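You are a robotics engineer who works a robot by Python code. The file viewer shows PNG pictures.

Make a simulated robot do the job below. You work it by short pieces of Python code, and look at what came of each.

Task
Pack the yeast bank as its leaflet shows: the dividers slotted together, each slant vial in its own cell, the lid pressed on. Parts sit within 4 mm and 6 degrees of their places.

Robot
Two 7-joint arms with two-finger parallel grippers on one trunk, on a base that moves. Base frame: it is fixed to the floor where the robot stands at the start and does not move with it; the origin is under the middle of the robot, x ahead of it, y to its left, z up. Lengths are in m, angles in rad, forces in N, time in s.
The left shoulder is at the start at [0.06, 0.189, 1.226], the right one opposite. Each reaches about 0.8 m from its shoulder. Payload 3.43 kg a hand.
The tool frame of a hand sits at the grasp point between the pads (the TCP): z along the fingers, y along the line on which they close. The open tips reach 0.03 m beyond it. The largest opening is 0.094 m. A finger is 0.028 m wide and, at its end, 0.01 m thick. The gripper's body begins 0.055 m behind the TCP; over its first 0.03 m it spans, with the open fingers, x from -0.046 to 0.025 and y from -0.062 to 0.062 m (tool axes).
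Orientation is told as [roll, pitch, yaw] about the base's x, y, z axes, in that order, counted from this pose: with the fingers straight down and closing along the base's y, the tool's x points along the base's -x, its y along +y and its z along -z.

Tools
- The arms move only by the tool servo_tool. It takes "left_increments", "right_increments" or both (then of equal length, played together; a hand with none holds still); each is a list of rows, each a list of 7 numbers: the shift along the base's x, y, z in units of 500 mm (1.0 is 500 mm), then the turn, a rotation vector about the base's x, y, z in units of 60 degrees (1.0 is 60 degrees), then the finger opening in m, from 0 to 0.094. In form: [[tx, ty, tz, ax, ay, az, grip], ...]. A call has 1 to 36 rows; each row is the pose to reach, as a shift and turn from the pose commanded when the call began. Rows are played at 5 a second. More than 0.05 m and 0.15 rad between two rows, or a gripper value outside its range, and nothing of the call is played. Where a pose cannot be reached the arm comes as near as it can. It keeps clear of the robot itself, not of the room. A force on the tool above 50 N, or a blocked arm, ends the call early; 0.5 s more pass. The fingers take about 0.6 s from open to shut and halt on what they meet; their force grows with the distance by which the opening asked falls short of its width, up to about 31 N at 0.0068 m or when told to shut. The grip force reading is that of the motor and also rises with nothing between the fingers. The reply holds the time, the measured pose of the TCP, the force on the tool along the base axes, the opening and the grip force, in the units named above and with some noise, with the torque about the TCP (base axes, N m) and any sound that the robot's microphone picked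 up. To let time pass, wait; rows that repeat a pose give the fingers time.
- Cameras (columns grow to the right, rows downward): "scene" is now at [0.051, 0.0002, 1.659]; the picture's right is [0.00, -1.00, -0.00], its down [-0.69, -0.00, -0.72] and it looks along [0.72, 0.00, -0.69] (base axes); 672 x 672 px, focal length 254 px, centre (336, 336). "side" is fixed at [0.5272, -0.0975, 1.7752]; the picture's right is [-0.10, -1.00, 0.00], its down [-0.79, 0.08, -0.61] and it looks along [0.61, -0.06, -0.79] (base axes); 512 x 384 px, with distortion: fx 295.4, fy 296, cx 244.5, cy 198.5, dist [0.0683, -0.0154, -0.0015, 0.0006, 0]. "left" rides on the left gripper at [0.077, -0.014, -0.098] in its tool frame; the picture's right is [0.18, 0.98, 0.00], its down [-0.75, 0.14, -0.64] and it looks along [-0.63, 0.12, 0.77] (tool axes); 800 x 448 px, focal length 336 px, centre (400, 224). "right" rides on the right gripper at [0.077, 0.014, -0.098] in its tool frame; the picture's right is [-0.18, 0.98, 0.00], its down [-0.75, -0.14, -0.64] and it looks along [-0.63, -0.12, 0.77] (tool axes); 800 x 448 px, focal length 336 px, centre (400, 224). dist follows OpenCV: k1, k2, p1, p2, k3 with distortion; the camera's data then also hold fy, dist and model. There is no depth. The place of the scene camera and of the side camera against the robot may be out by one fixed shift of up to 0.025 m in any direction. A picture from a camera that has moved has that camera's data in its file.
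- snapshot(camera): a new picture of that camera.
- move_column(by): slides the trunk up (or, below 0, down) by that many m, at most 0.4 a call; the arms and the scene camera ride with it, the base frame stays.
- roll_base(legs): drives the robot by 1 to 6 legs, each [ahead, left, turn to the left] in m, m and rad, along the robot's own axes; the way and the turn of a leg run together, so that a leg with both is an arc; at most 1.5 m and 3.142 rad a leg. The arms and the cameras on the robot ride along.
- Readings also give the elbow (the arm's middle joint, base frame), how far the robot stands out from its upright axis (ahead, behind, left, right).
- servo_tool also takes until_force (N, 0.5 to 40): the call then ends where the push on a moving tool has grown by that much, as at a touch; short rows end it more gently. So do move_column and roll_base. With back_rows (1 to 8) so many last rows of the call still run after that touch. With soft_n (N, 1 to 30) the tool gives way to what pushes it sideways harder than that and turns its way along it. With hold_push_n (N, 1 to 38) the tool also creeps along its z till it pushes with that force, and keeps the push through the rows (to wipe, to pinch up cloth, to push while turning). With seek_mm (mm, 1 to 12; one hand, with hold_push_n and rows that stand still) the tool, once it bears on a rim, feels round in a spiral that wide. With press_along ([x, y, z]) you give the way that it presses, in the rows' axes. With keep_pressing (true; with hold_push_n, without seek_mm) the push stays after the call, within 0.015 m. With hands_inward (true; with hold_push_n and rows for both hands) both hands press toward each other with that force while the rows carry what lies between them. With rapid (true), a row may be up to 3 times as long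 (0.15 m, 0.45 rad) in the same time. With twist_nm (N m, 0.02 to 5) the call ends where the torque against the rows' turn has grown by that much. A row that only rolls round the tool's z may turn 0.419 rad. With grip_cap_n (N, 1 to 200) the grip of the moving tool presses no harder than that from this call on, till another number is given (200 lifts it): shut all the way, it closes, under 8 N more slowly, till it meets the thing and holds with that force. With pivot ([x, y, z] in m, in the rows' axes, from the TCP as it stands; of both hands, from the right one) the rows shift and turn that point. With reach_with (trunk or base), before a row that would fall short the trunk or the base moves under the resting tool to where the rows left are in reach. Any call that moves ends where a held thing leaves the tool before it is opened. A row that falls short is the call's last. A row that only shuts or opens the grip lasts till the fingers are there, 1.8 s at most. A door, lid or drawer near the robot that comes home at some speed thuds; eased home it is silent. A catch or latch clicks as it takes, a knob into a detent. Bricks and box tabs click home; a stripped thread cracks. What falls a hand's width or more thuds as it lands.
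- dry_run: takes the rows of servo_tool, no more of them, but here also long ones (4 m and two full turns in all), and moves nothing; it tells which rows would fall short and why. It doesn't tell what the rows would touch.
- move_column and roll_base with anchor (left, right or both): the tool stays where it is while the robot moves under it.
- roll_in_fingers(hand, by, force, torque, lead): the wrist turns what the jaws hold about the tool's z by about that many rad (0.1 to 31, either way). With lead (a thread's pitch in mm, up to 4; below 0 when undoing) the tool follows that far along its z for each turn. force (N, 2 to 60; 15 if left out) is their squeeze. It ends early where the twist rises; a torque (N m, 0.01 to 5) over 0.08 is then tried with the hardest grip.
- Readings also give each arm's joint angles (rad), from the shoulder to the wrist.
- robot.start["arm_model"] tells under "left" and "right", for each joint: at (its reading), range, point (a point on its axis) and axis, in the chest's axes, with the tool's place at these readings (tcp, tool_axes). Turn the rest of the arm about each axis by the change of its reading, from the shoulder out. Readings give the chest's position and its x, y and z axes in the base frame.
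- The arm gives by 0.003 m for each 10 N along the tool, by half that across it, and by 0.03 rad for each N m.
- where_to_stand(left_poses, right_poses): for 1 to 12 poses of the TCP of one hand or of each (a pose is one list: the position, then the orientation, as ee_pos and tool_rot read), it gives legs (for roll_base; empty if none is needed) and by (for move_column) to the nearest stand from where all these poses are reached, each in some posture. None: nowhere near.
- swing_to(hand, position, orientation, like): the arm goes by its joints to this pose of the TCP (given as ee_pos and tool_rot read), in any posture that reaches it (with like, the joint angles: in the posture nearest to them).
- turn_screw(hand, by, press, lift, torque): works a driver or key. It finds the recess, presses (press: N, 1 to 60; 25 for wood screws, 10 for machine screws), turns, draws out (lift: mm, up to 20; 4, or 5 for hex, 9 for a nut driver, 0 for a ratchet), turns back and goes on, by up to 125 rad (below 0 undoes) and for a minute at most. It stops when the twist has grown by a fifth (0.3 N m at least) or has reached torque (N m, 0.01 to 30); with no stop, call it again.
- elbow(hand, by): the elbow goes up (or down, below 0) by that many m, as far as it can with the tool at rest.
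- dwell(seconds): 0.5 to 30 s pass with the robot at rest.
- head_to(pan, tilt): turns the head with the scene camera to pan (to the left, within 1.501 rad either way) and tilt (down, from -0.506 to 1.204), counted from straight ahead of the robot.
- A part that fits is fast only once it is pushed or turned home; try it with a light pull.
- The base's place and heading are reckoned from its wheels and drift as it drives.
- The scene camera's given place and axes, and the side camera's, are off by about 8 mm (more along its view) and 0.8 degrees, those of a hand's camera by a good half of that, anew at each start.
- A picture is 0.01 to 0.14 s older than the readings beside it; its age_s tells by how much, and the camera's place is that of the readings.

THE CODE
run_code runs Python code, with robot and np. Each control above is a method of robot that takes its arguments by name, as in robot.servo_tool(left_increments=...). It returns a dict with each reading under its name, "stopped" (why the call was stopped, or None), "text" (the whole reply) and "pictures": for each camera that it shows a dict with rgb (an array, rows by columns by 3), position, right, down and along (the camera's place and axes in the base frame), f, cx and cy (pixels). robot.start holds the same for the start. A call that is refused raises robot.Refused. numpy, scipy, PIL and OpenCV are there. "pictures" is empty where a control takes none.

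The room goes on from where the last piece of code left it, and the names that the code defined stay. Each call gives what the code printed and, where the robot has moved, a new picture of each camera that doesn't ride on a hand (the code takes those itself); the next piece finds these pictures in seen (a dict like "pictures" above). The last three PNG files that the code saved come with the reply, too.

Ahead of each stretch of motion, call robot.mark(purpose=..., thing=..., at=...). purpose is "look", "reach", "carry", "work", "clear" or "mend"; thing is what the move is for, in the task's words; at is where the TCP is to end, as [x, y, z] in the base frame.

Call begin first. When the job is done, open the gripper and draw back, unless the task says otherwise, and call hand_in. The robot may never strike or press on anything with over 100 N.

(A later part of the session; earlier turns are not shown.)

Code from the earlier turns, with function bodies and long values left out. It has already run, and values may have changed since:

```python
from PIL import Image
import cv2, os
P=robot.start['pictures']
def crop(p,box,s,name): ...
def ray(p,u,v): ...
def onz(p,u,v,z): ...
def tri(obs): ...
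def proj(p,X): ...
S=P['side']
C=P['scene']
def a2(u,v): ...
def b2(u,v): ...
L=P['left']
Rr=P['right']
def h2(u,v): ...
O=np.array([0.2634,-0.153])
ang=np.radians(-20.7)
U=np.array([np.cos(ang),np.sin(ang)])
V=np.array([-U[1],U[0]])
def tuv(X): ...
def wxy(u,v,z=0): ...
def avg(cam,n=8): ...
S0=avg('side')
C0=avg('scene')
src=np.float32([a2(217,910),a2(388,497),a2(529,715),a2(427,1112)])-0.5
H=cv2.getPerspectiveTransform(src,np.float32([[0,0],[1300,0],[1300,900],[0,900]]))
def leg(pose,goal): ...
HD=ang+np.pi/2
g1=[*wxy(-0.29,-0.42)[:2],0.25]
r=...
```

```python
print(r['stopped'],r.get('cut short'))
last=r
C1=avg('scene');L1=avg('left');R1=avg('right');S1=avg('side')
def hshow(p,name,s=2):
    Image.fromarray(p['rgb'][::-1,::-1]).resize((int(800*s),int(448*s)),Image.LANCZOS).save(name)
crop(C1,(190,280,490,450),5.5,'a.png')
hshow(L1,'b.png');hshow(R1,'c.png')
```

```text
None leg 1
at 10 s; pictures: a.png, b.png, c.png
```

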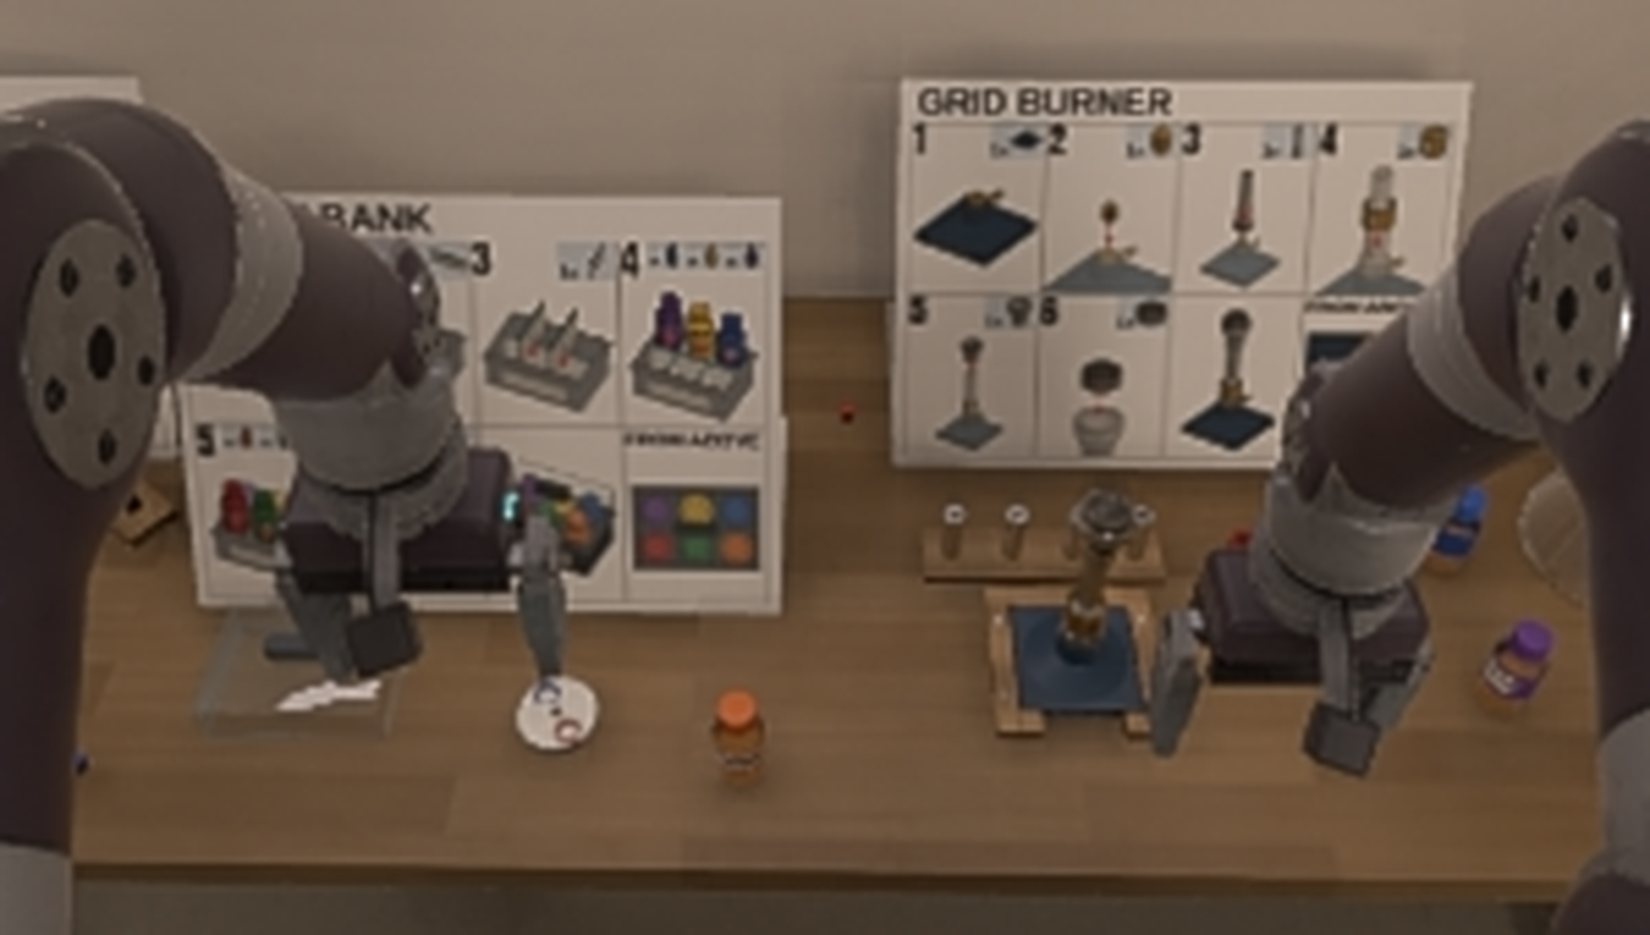

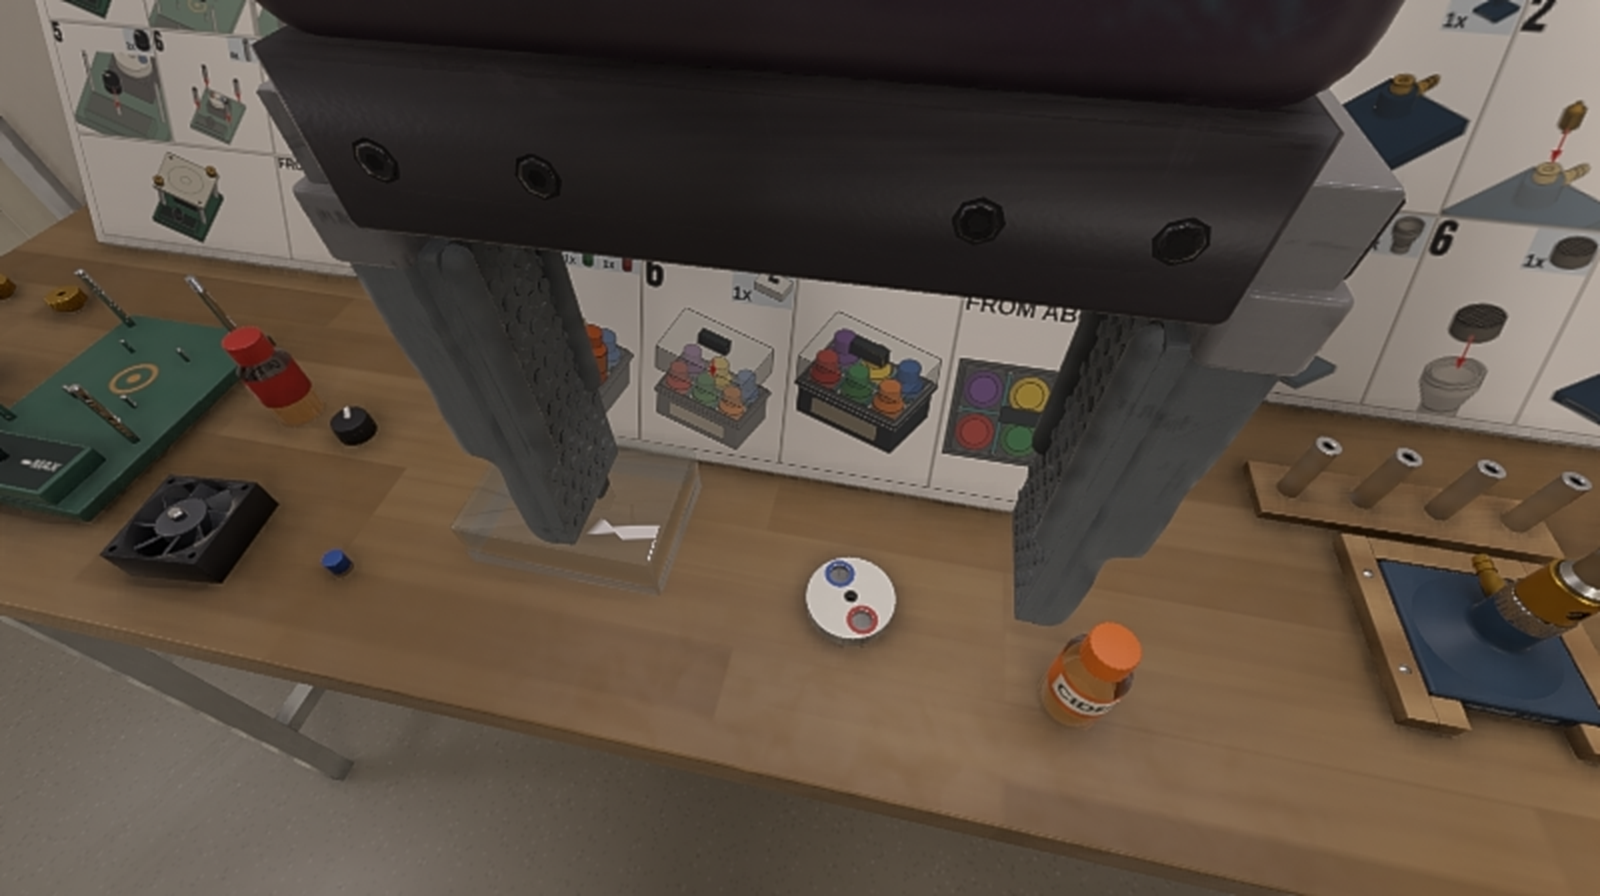

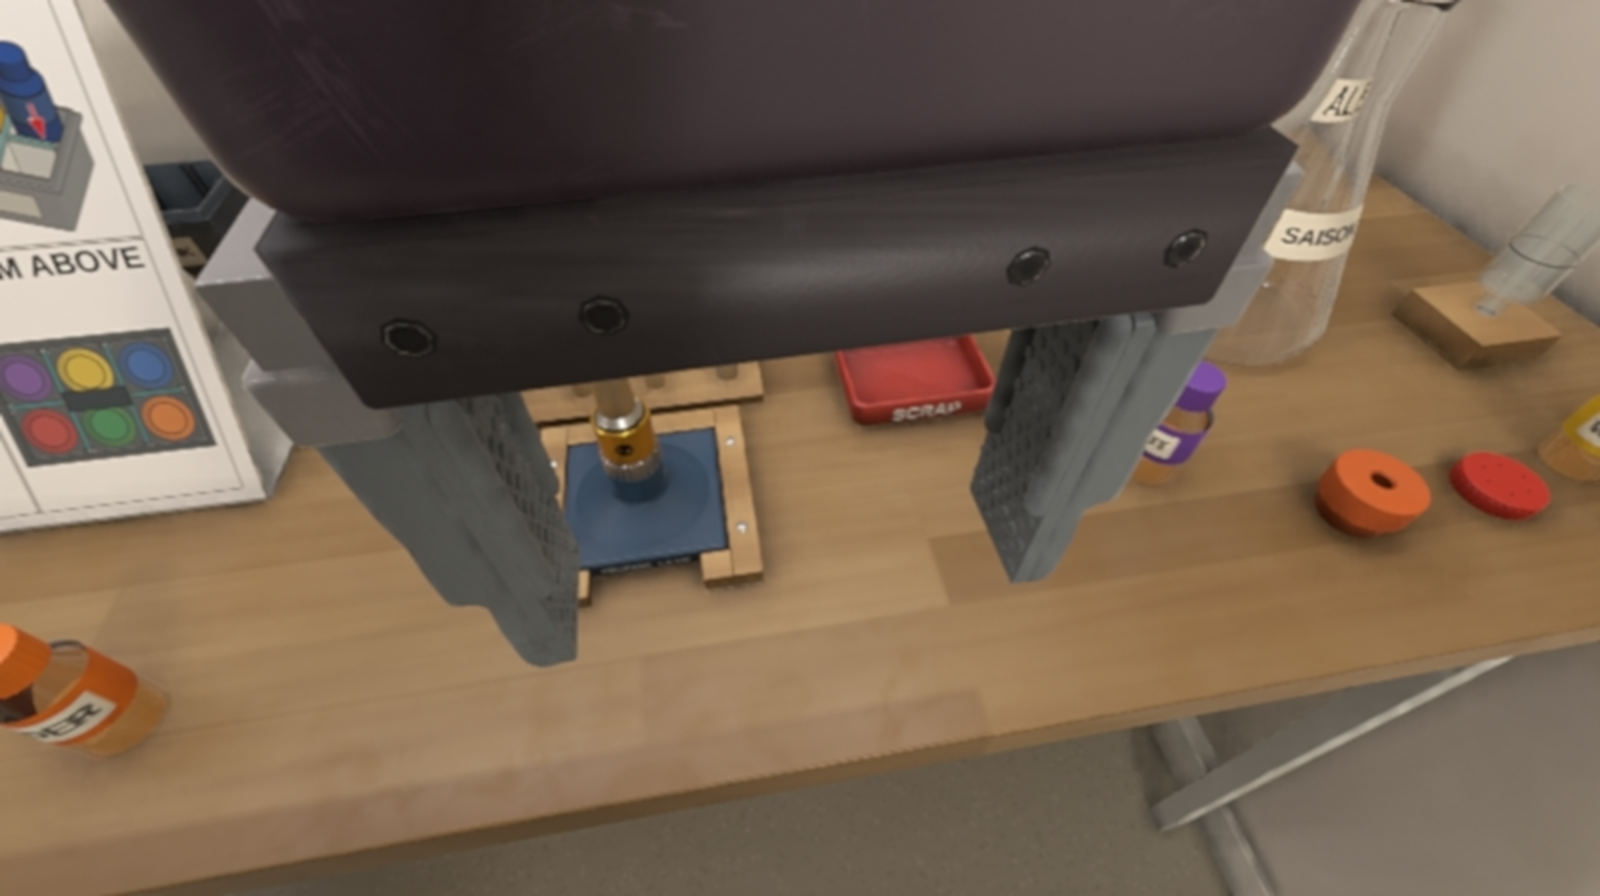

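```python
def gcrop(p,box,s,name,flip=False,gamma=1.0,step=None,pts=None,lines=None,gain=1.0):
    """crop with tick labels in (optionally flipped) continuous pixel coords"""
    im=p['rgbf'] if 'rgbf' in p else p['rgb'].astype(float)
    Hh,Ww=im.shape[:2]
    if flip: im=im[::-1,::-1]
    x0,y0,x1,y1=box
    sub=np.ascontiguousarray(im[y0:y1,x0:x1]).astype(np.float32)
    sub=cv2.resize(sub,None,fx=s,fy=s,interpolation=cv2.INTER_CUBIC)
    sub=(255*np.clip(gain*sub/255,0,1)**gamma).astype(np.uint8)
    step=step or (10 if s>=5 else 20 if s>=3 else 50)
    for x in range((x0//step+1)*step,x1,step):
        cv2.line(sub,(int((x-x0)*s),0),(int((x-x0)*s),8),(255,255,0),1);cv2.putText(sub,str(x),(int((x-x0)*s)-12,20),0,0.4,(255,255,0),1)
    for y in range((y0//step+1)*step,y1,step):
        cv2.line(sub,(0,int((y-y0)*s)),(8,int((y-y0)*s)),(255,255,0),1);cv2.putText(sub,str(y),(10,int((y-y0)*s)+4),0,0.4,(255,255,0),1)
    def tp(X):
        q=proj(p,X)
        if flip:q=np.array([Ww,Hh])-q
        return ((q-[x0,y0])*s-0.5)
    if pts is not None:
        for q in tp(pts): cv2.circle(sub,tuple(int(round(a*16)) for a in q),48,(255,0,255),1,cv2.LINE_AA,4)
    if lines is not None:
        for ln in lines:
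            cv2.polylines(sub,[np.round(tp(ln)*16).astype(np.int32)],False,(0,255,0),1,cv2.LINE_AA,4)
    Image.fromarray(sub).save(name)
gcrop(S1,(312,0,512,360),4,'a.png',gamma=0.6)
gcrop(C0,(0,440,320,672),4,'b.png',gamma=0.7)
gcrop(C1,(0,220,200,460),5,'c.png',gamma=0.7)
```

```text
at 10 s; pictures: a.png, b.png, c.png
```

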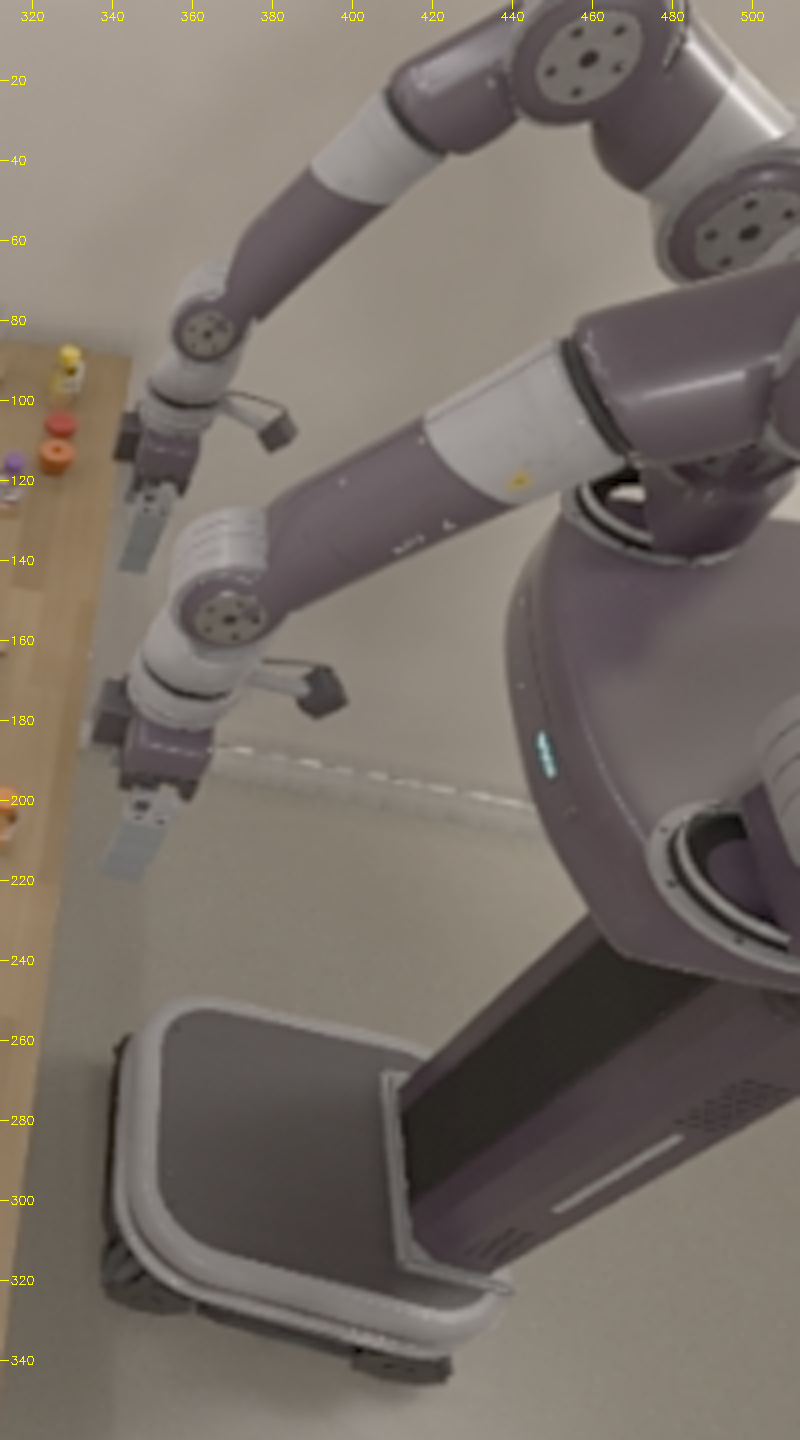

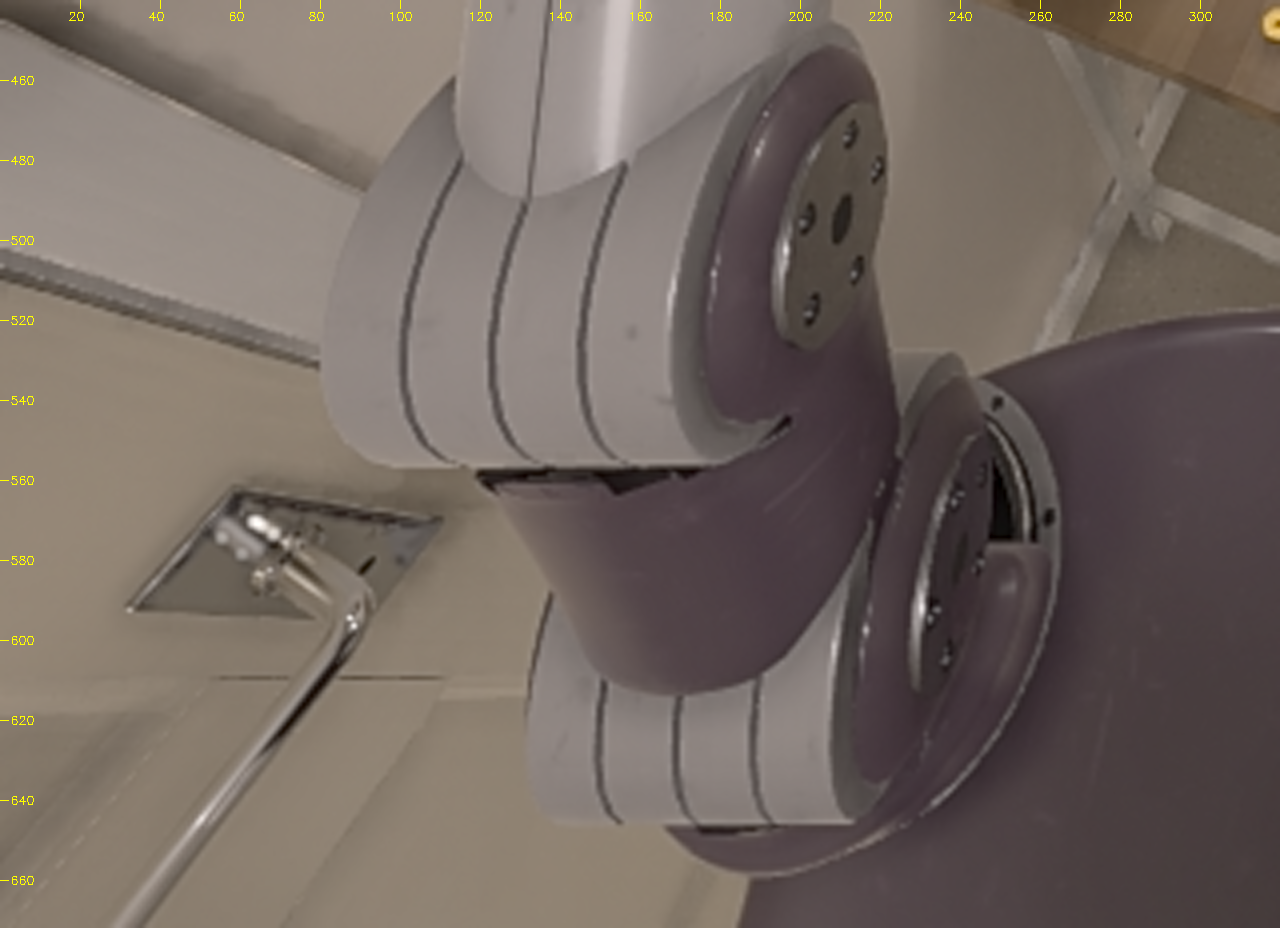

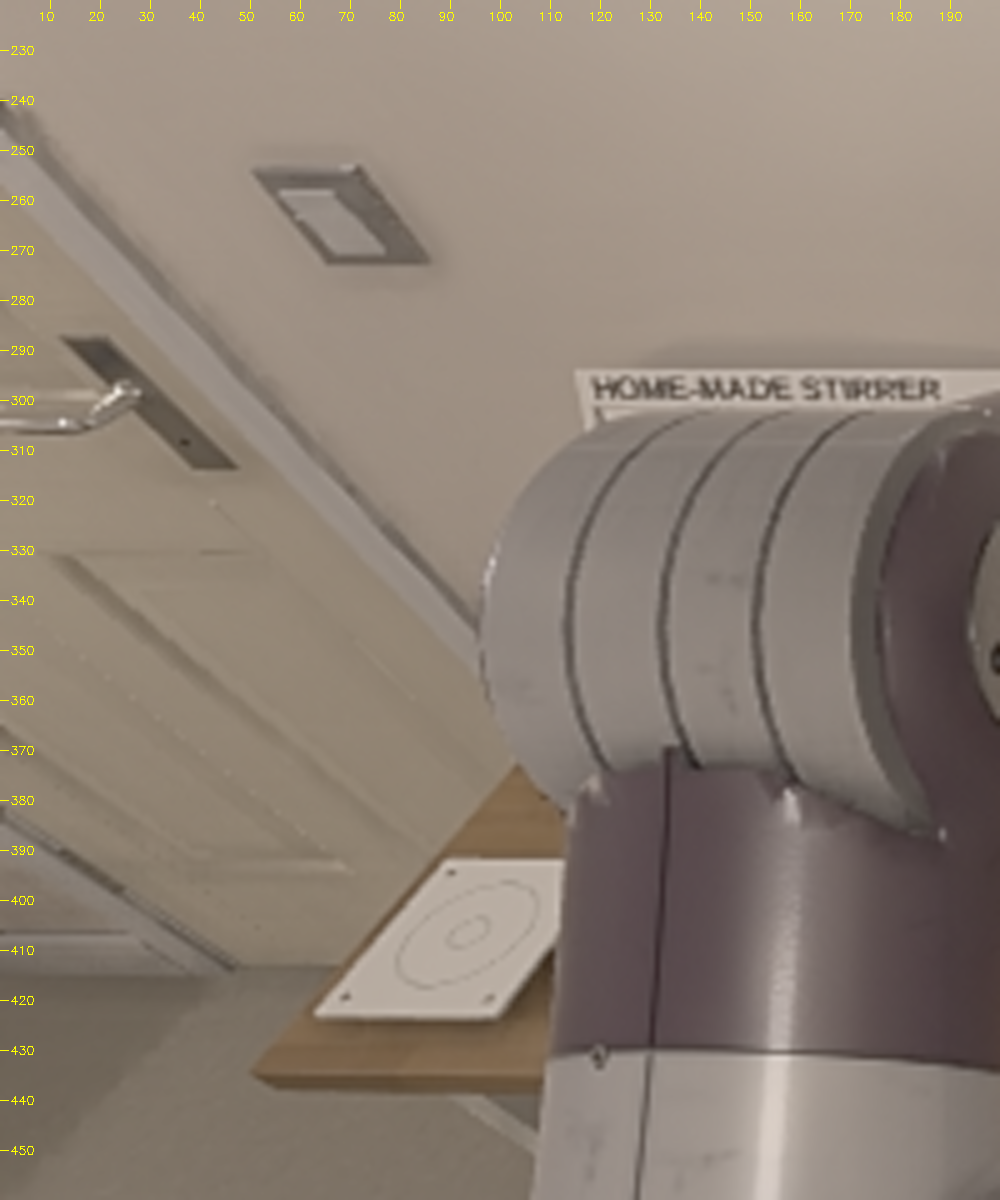

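```python
for a,b in [((32,593),(12,287.5)),((58,562),(21,287.5)),((111,569.5),(47.5,313.8)),((91.5,581.5),(37,308.5))]:
    X,e=tri([(C0,*a),(C1,*b)]);print('door',tuv(X),e)
print('door floor',tuv(onz(C1,55,413.3,0)),'skirt',tuv(onz(C1,10,415,0)),tuv(onz(C0,268,524,0)))
def c2(u,v):return (190+u/5.5,280+v/5.5)
for n,uv in dict(nr=(50,434.5),fr=(590,440),back=c2(830,296),front=c2(830,872),l2fb=c2(781,612),l2nb=c2(198,605),l3nb=c2(893,466)).items(): print(n,tuv(onz(C1,*uv,0.8)))
for n,(a,b) in dict(orange=(a2(653,719),c2(737,709)),disc=(a2(588,855),c2(557,712)),purple=(a2(663,381),c2(1533,634)),l2fb=(a2(529,715),c2(781,612)),l2nb=(a2(427,1112),c2(198,605)),l2ft=(a2(388,497),c2(781,198)),l3nt=(a2(267,405),c2(903,79)),l3ft=(a2(388,176),c2(1474,82)),airlock=(a2(497,52),(534,297)),burner=(a2(624,468),c2(1104,513)),corner=(a2(780,277),(590,440))).items():
    X,e=tri([(S,*a),(C1,*b)]);print(n,tuv(X),e)
for n,(a,b) in dict(orange=((1114,646),(-8,655)),spacer4=((1576,482),None)).items():
    if b: X,e=tri([(L1,*h2(*a)),(R1,*h2(*b))]);print(n,'LR',tuv(X),e)
X,e=tri([(L1,*h2(1114,646)),(C1,*c2(737,709))]);print('orange LC',tuv(X),e)
X,e=tri([(L1,*h2(1114,646)),(S,*a2(653,719))]);print('orange LS',tuv(X),e)
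X,e=tri([(L1,*h2(974,432)),(R1,*h2(50,431))]);print('red dot LR',tuv(X),e)
X,e=tri([(L1,*h2(1368,574)),(R1,*h2(553,465))]);print('screw LR',tuv(X),e)
# room corner
for p,uv in [(S,(256,20)),(S,(255.5,70)),(C1,(672,92)),(C1,(545,285)),(C0,(385,110)),(C0,(378,200))]:
    o,d=ray(p,*uv);o=tuv(o);dd=np.array([d[:2]@U,d[:2]@V]);print(o,[o[:2]+dd*(uu-o[0])/dd[0] for uu in (1.85,1.9)])
x,y,h=last['robot x, y, heading'];print('robot',tuv([x,y,0]),np.degrees(h-HD))
def rob(X): d=X[:2]-[x,y];return np.array([d@[np.cos(h),np.sin(h)],d@[-np.sin(h),np.cos(h)],X[2]])
def ony(p,u,v,yy):
    o,d=ray(p,u,v);n=np.array([-np.sin(h),np.cos(h),0]);t=(yy-(o-[x,y,0])@n)/(d@n);return o+t*d
for n,(uv,yy) in dict(led=((448.5,188.5),0),basefront=((341,285),0),colfoot=((414,294),0),lwrist=((368,143),0.189),ltip=((346,212),0.189),lcam=((392,173),0.175),lcamb=((398.5,175),0.175),rcam=((381,107),-0.217),chestbot=((469,240),0.2),lbox=((335.5,180),0.189)).items(): print(n,rob(ony(S,*uv,yy)))
print(proj(S,last['left_ee_pos']),proj(S,last['right_ee_pos']),proj(S,L1['position']),proj(S,R1['position']))
```

```text
door [-0.4327  0.5936  1.023 ] [0.018, 0.018]
door [-0.3891  0.5922  1.0249] [0.0163, 0.0163]
door [-0.3848  0.5845  0.8785] [0.0198, 0.0198]
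door [-0.4075  0.5842  0.9115] [0.0194, 0.0194]
door floor [-0.9988  0.5834  0.    ] skirt [-1.3091  0.5764  0.    ] [-0.1191  0.5076  0.    ]
nr [0.0084 0.0341 0.8   ]
fr [ 1.8741 -0.0232  0.8   ]
back [1.0385 0.5244 0.8   ]
front [ 1.0204 -0.0008  0.8   ]
l2fb [0.9914 0.1914 0.8   ]
l2nb [0.5672 0.206  0.8   ]
l3nb [1.0818 0.3263 0.8   ]
orange [0.9633 0.0709 0.873 ] [0.0005, 0.0005]
disc [0.8384 0.106  0.8102] [0.0022, 0.0022]
purple [1.4911 0.123  0.8651] [0.0026, 0.0026]
l2fb [0.9915 0.1889 0.8037] [0.0, 0.0]
l2nb [0.5674 0.1982 0.8048] [0.0048, 0.0048]
l2ft [0.9955 0.3431 1.0622] [0.0002, 0.0002]
l3nt [1.0889 0.486  1.0603] [0.0013, 0.0013]
l3ft [1.52   0.481  1.0565] [0.0025, 0.0025]
airlock [1.7772 0.4099 1.0899] [0.0004, 0.0004]
burner [1.1936 0.1462 0.9714] [0.002, 0.002]
corner [ 1.9009 -0.0118  0.7751] [0.0011, 0.0011]
orange LR [0.9522 0.0839 0.8834] [0.0062, 0.0062]
orange LC [0.9639 0.0959 0.851 ] [0.0102, 0.0102]
orange LS [0.9399 0.0753 0.9073] [0.0045, 0.0045]
red dot LR [0.8912 0.2278 0.8623] [0.0068, 0.0068]
screw LR [1.1333 0.1844 0.825 ] [0.0072, 0.0072]
[0.2272 0.1452 1.7752] [array([1.85  , 0.5218]), array([1.9   , 0.5334])]
[0.2272 0.1452 1.7752] [array([1.85 , 0.516]), array([1.9   , 0.5274])]
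[ 0.9953 -0.3859  1.659 ] [array([1.85  , 0.4733]), array([1.9   , 0.5236])]
[ 0.9953 -0.3859  1.659 ] [array([1.85  , 0.4708]), array([1.9   , 0.5209])]
[-0.2528  0.0682  1.659 ] [array([1.85  , 0.5416]), array([1.9   , 0.5528])]
[-0.2528  0.0682  1.659 ] [array([1.85  , 0.5261]), array([1.9  , 0.537])]
robot [ 0.9914 -0.4376  0.    ] -1.1753181589451172
led [ 0.1145 -0.      1.026 ]
basefront [0.2232 0.     0.1338]
colfoot [-0.1039  0.      0.2601]
lwrist [0.4391 0.189  1.3025]
ltip [0.4165 0.189  1.033 ]
lcam [0.3524 0.175  1.2113]
lcamb [0.3361 0.175  1.2087]
rcam [ 0.3602 -0.217   1.1371]
chestbot [0.095  0.2    1.0439]
lbox [0.4783 0.189  1.1606]
[[341.0981 197.4686]] [[348.0428 126.866 ]] [[381.3322 176.6306]] [[378.1744 111.058 ]]
at 10 s; pictures: none, as the robot has not moved
```

```python
from scipy.spatial.transform import Rotation as Rot, Slerp
R0=np.diag([-1.,1,-1])
def Rrpy(rpy): return Rot.from_euler('xyz',rpy).as_matrix()@R0
def rpyR(R): return Rot.from_matrix(R@R0).as_euler('xyz')
def Rz(a): return Rot.from_rotvec([0,0,a]).as_matrix()
def pose(hand,r=None):
    r=r or last; return np.array(r[hand+'_ee_pos'],float),Rrpy(r[hand+'_tool_rot'])
for i in range(4):
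    p=robot.snapshot(camera='left')['pictures']['left'];print(p['position'],p['right'],p['along'])
for hand,p in (('left',L1),('right',R1)):
    t,R=pose(hand);print(hand,R.T@(p['position']-t),R.T@p['right'],R.T@p['down'],R.T@p['along'])
AM=robot.start['arm_model']
def fk(hand,q,r=None):
    r=r or last;m=AM[hand]
    pts=np.array(m['point']+[m['tcp']],float);ax=np.array(m['axis'],float);T=np.array(m['tool_axes'],float)
    for i in range(7):
        Q=Rot.from_rotvec(ax[i]/np.linalg.norm(ax[i])*(q[i]-m['at'][i])).as_matrix()
        pts[i+1:]=(pts[i+1:]-pts[i])@Q.T+pts[i];ax[i+1:]=ax[i+1:]@Q.T;T=T@Q.T
    A=np.array(r['chest axes']);return pts@A+np.array(r['chest position']),(T@A).T
print(fk('left',last['left_joint angles'])[0])
w=robot.where_to_stand(left_poses=[[*wxy(0.62,0.485,0.885),0,-0.25,HD]],right_poses=[[*wxy(0.84,0.43,0.85),0,0,ang],[*wxy(0.84,0.43,1.17),0,0,ang]])
print(w['text'])
gcrop(R1,(0,0,160,260),5,'a.png',flip=True,gamma=0.6)
gcrop(L1,(280,120,560,260),6,'b.png',flip=True,gamma=0.8)
```

```text
[ 1.0145 -0.5054  1.189 ] [-0.98    0.1991 -0.0013] [ 0.1287  0.6282 -0.7672]
[ 1.0145 -0.5054  1.189 ] [-0.98    0.1991 -0.0013] [ 0.1287  0.6282 -0.7672]
[ 1.0145 -0.5054  1.189 ] [-0.98    0.1991 -0.0013] [ 0.1287  0.6282 -0.7672]
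[ 1.0145 -0.5054  1.189 ] [-0.98    0.1991 -0.0013] [ 0.1287  0.6282 -0.7672]
left [ 0.0757 -0.0146 -0.0985] [ 0.1863  0.9825 -0.0007] [-0.7537  0.1424 -0.6416] [-0.6302  0.1199  0.767 ]
right [ 0.0777  0.0158 -0.0978] [-0.1855  0.9826  0.0002] [-0.7556 -0.1426 -0.6393] [-0.6282 -0.1187  0.769 ]
[[ 0.8872 -0.7857  1.1264]
 [ 0.8872 -0.7857  1.2264]
 [ 0.9076 -0.7348  1.3753]
 [ 0.9541 -0.619   1.4796]
 [ 0.985  -0.5423  1.4365]
 [ 1.0297 -0.4311  1.297 ]
 [ 1.0298 -0.4311  1.227 ]
 [ 1.0298 -0.4312  1.092 ]]
legs: [[0.45, 0.225, 0.0]]
by: 0.0
at 10 s; pictures: scene, side, a.png, b.png
```

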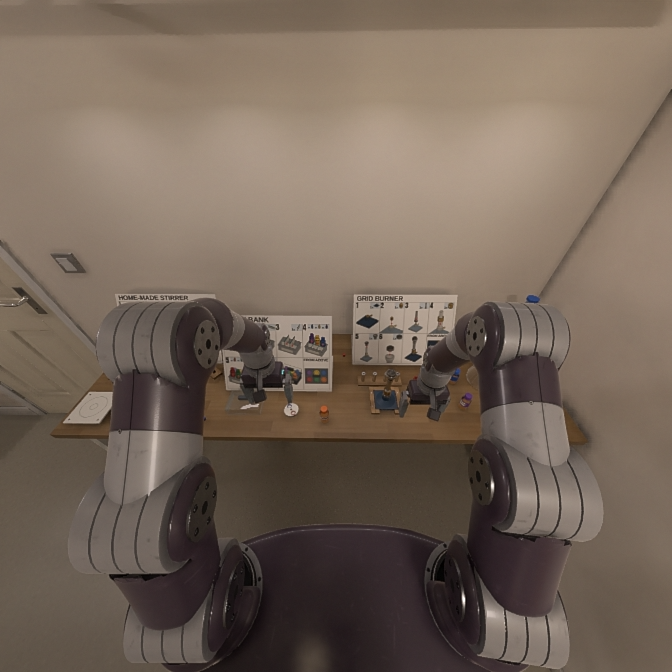

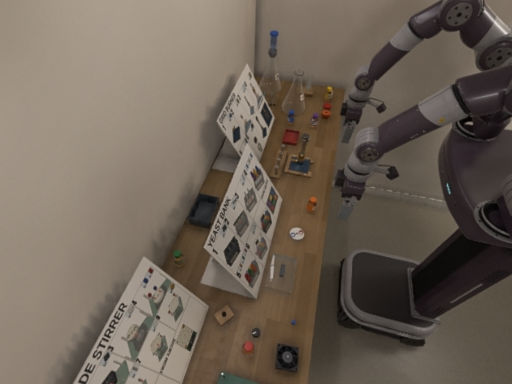

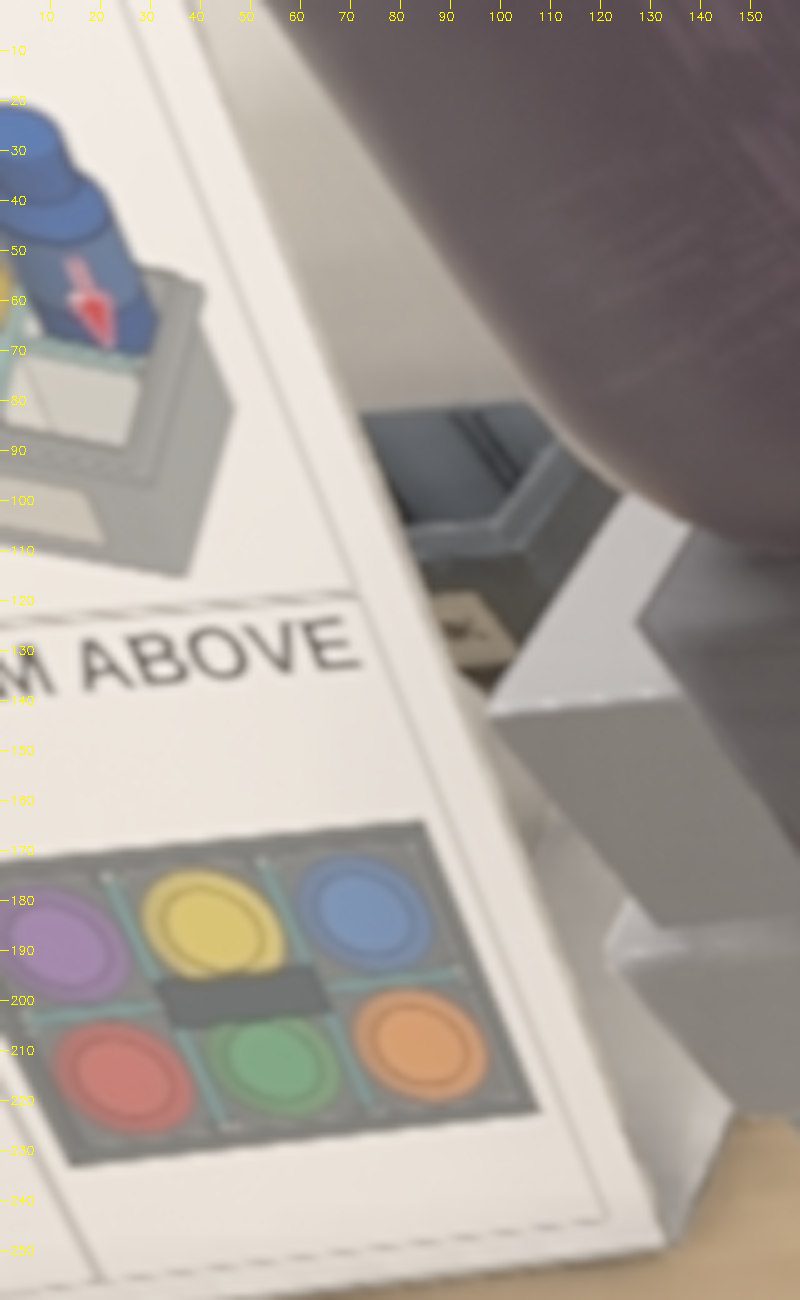

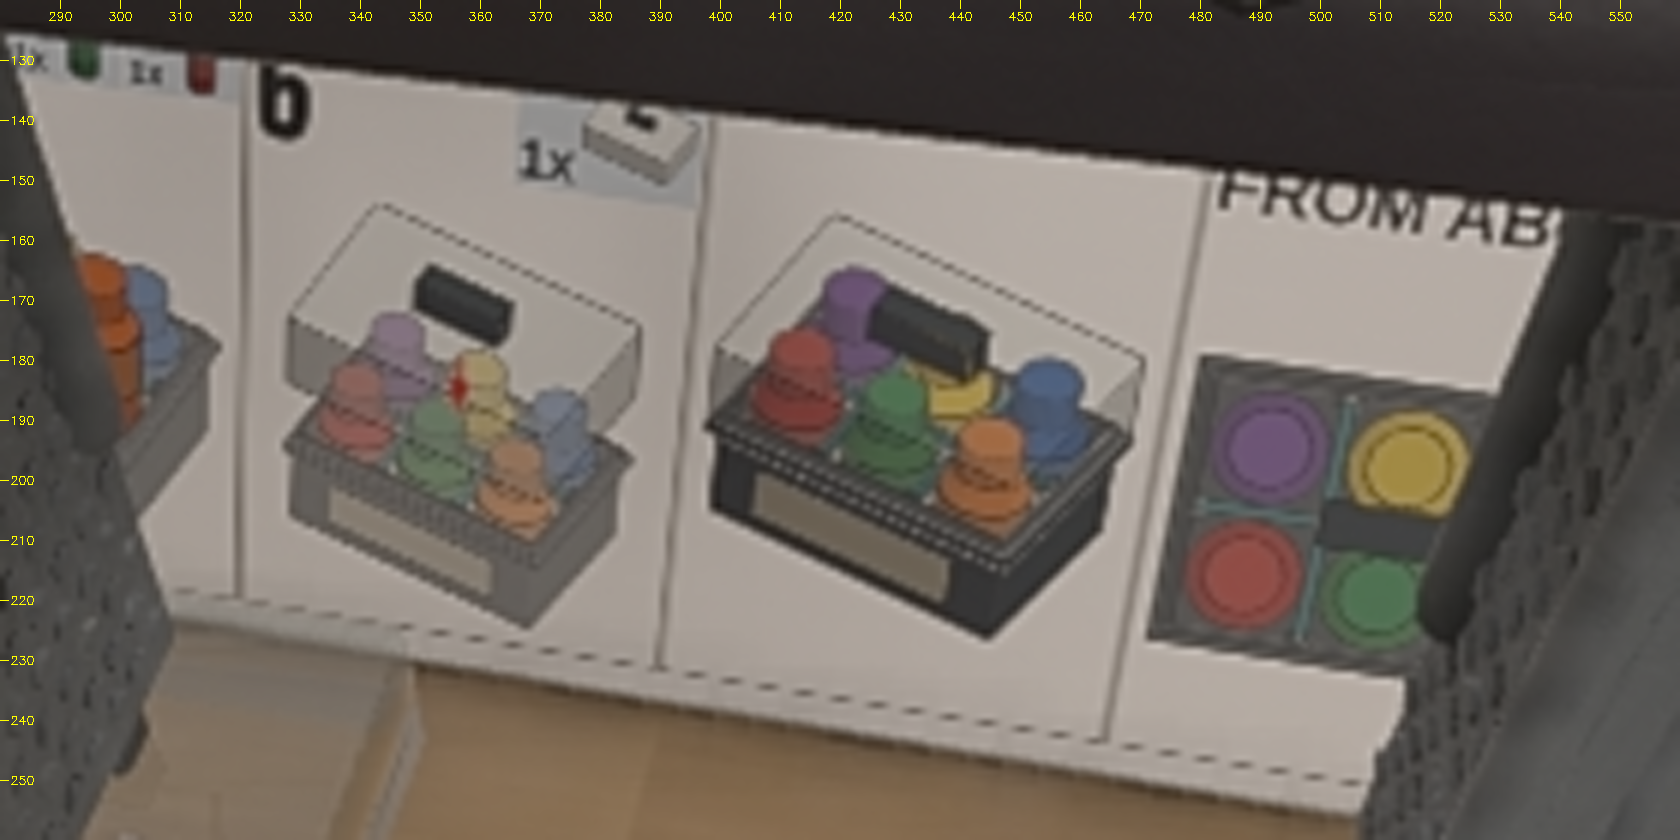

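```python
def _mount(sg):
    r_=np.array([0.1843*sg,0.9829,0]);a_=np.array([-0.6298,0.1181*sg,0.7677]);r_/=np.linalg.norm(r_);a_-=r_*(a_@r_);a_/=np.linalg.norm(a_)
    return np.array([0.0773,-0.0143*sg,-0.0983]),np.c_[r_,np.cross(a_,r_),a_]
MN={'left':_mount(1),'right':_mount(-1)}
def camR(p):
    M=np.c_[p['right'],p['down'],p['along']];u_,s_,v_=np.linalg.svd(M);return u_@v_
def toolpose(p,hand):
    R=camR(p)@MN[hand][1].T;return np.array(p['position'])-R@MN[hand][0],R
VIEWS={};stand=1
def look(hand,name,n=6):
    p=avg(hand,n);p['hand']=hand;p['stand']=stand;p['name']=name
    if hand in MN:p['t'],p['R']=toolpose(p,hand);p['w']=last[hand+'_gripper_width']
    VIEWS[name]=p;return p
for nm,p,hd,st in (('L0',P['left'],'left',0),('R0',P['right'],'right',0),('L1',L1,'left',1),('R1',R1,'right',1)):
    p['hand']=hd;p['stand']=st;p['name']=nm;p['t'],p['R']=toolpose(p,hd);p['w']=0.094;VIEWS[nm]=p
def cur(hand): return toolpose(robot.snapshot(camera=hand)['pictures'][hand],hand)
GR={'left':0.094,'right':0.094}
def _path(hand,wps,v,w,blend,start=None):
    t0,Rs=start or cur(hand)
    Ps=[t0];Qs=[Rs];Gs=[GR[hand]]
    for wp in wps:
        wp=list(wp)+[None]*(3-len(wp))
        Ps.append(Ps[-1] if wp[0] is None else np.array(wp[0],float));Qs.append(Qs[-1] if wp[1] is None else wp[1]);Gs.append(Gs[-1] if wp[2] is None else wp[2])
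    Ps=np.array(Ps);T=[0]
    for i in range(1,len(Ps)):
        T.append(T[-1]+max(np.linalg.norm(Ps[i]-Ps[i-1])/v,Rot.from_matrix(Qs[i]@Qs[i-1].T).magnitude()/w,abs(Gs[i]-Gs[i-1])/0.15,1e-3))
    T=np.array(T);sl=Slerp(T,Rot.from_matrix(np.array(Qs)))
    lin=lambda s:np.array([np.interp(s,T,Ps[:,k]) for k in range(3)])
    def f(s):
        s=min(max(s,0),1)*T[-1];p=lin(s)
        for i in range(1,len(T)-1):
            b=min(blend/v,(T[i]-T[i-1])/2,(T[i+1]-T[i])/2)
            if abs(s-T[i])<b:
                a=(s-T[i]+b)/(2*b);p=(1-a)**2*lin(T[i]-b)+2*a*(1-a)*Ps[i]+a*a*lin(T[i]+b)
        return np.r_[(p-t0)/0.5,Rot.from_matrix(sl(s).as_matrix()@Rs.T).as_rotvec()/(np.pi/3),np.interp(s,T,Gs)]
    return f,T[-1],Gs[-1]
def rows(left=None,right=None,v=0.2,w=0.6,blend=0.03,hold=0):
    F={h:_path(h,x,v,w,blend) for h,x in (('left',left),('right',right)) if x}
    Tm=max(a[1] for a in F.values());n=max(1,int(np.ceil(Tm*5)))
    sp=np.ones(n) if n<2 else np.r_[0.35,0.75,np.ones(max(n-2,0)),0.65,0.25]
    s=np.r_[np.cumsum(sp)/sp.sum(),np.ones(hold)]
    return {h+'_increments':[[float(b) for b in a[0](x)] for x in s] for h,a in F.items()}
def brief(r,hands=('left','right')):
    for h in hands:
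        t,R=cur(h);print(h,'uvz',tuv(t),'rpy',np.degrees(rpyR(R)-[0,0,ang]).round(2),'F',r[h+'_contact_force'],'T',r[h+'_torque'],'w',r[h+'_gripper_width'],'gf',r[h+'_finger_force'])
    std=set(robot.start.keys())
    print('t',r['time_s'],'stopped',r['stopped'],'chest z',r['chest position'][2],{k:v for k,v in r.items() if k not in std})
def go(left=None,right=None,v=0.2,w=0.6,blend=0.03,hold=0,dry=False,**kw):
    global last
    a=rows(left,right,v,w,blend,hold)
    if dry:
        r=robot.dry_run(**a);print(len(list(a.values())[0]),'rows',r['text']);return r
    r=robot.servo_tool(**a,**kw);last=r
    for k,x in a.items():GR[k.split('_')[0]]=x[-1][6]
    brief(r,[k.split('_')[0] for k in a]);return r
def ori(yaw,tilt=0,roll=0): return Rrpy([np.radians(roll),-np.radians(tilt),ang+np.radians(yaw)])
def rel(a,l,z):
    x,y,h=last['robot x, y, heading'];return np.array([x+a*np.cos(h)-l*np.sin(h),y+a*np.sin(h)+l*np.cos(h),z])
def mark(purpose,thing,at): robot.mark(purpose=purpose,thing=thing,at=[float(a) for a in at])
Lt=rel(0.46,0.13,1.17);Rt=rel(0.45,-0.13,1.17)
go(left=[(Lt,ori(90,15),0.06)],right=[(Rt,ori(0),0.06)],dry=True)
mark('reach','yeast bank box and green slant vial',Rt)
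go(left=[(rel(0.452,0.16,1.13),ori(90,10),0.08)],right=[(rel(0.445,-0.18,1.10),ori(45),0.08)])
L2=look('left','L2');R2=look('right','R2')
go(left=[(Lt,ori(90,15),0.06)],right=[(Rt,ori(0),0.06)])
L3=look('left','L3');R3=look('right','R3')
hshow(L2,'a.png');hshow(R2,'b.png');hshow(R3,'c.png')
```

```text
15 rows every row is in reach
left uvz [0.8416 0.014  1.1311] rpy [ 0.2  -9.76 90.12] F [-0.2, -0.2, 0.4] T [0.0, -0.05, -0.02] w 0.0806 gf 0.0
right uvz [1.1807 0.002  1.101 ] rpy [-0.11 -0.16 45.11] F [0.3, -0.1, 0.5] T [-0.01, 0.0, 0.0] w 0.079 gf 0.1
t 13.0 stopped None chest z 1.2261 {"left joints allow a turn about the tool's z of": [3.142, -2.793], "right joints allow a turn about the tool's z of": [2.094, -3.665]}
left uvz [0.8716 0.0269 1.1702] rpy [ -0.04 -15.26  89.91] F [0.0, -0.2, 0.2] T [-0.01, 0.0, -0.01] w 0.0599 gf 0.1
right uvz [1.1319 0.0103 1.1686] rpy [0.08 0.05 0.08] F [-0.4, -0.5, -0.4] T [0.04, 0.0, 0.01] w 0.06 gf 0.0
t 15.0 stopped None chest z 1.2261 {"left joints allow a turn about the tool's z of": [3.142, -2.618], "right joints allow a turn about the tool's z of": [1.222, -4.712]}
at 15 s; pictures: scene, side, a.png, b.png, c.png
```

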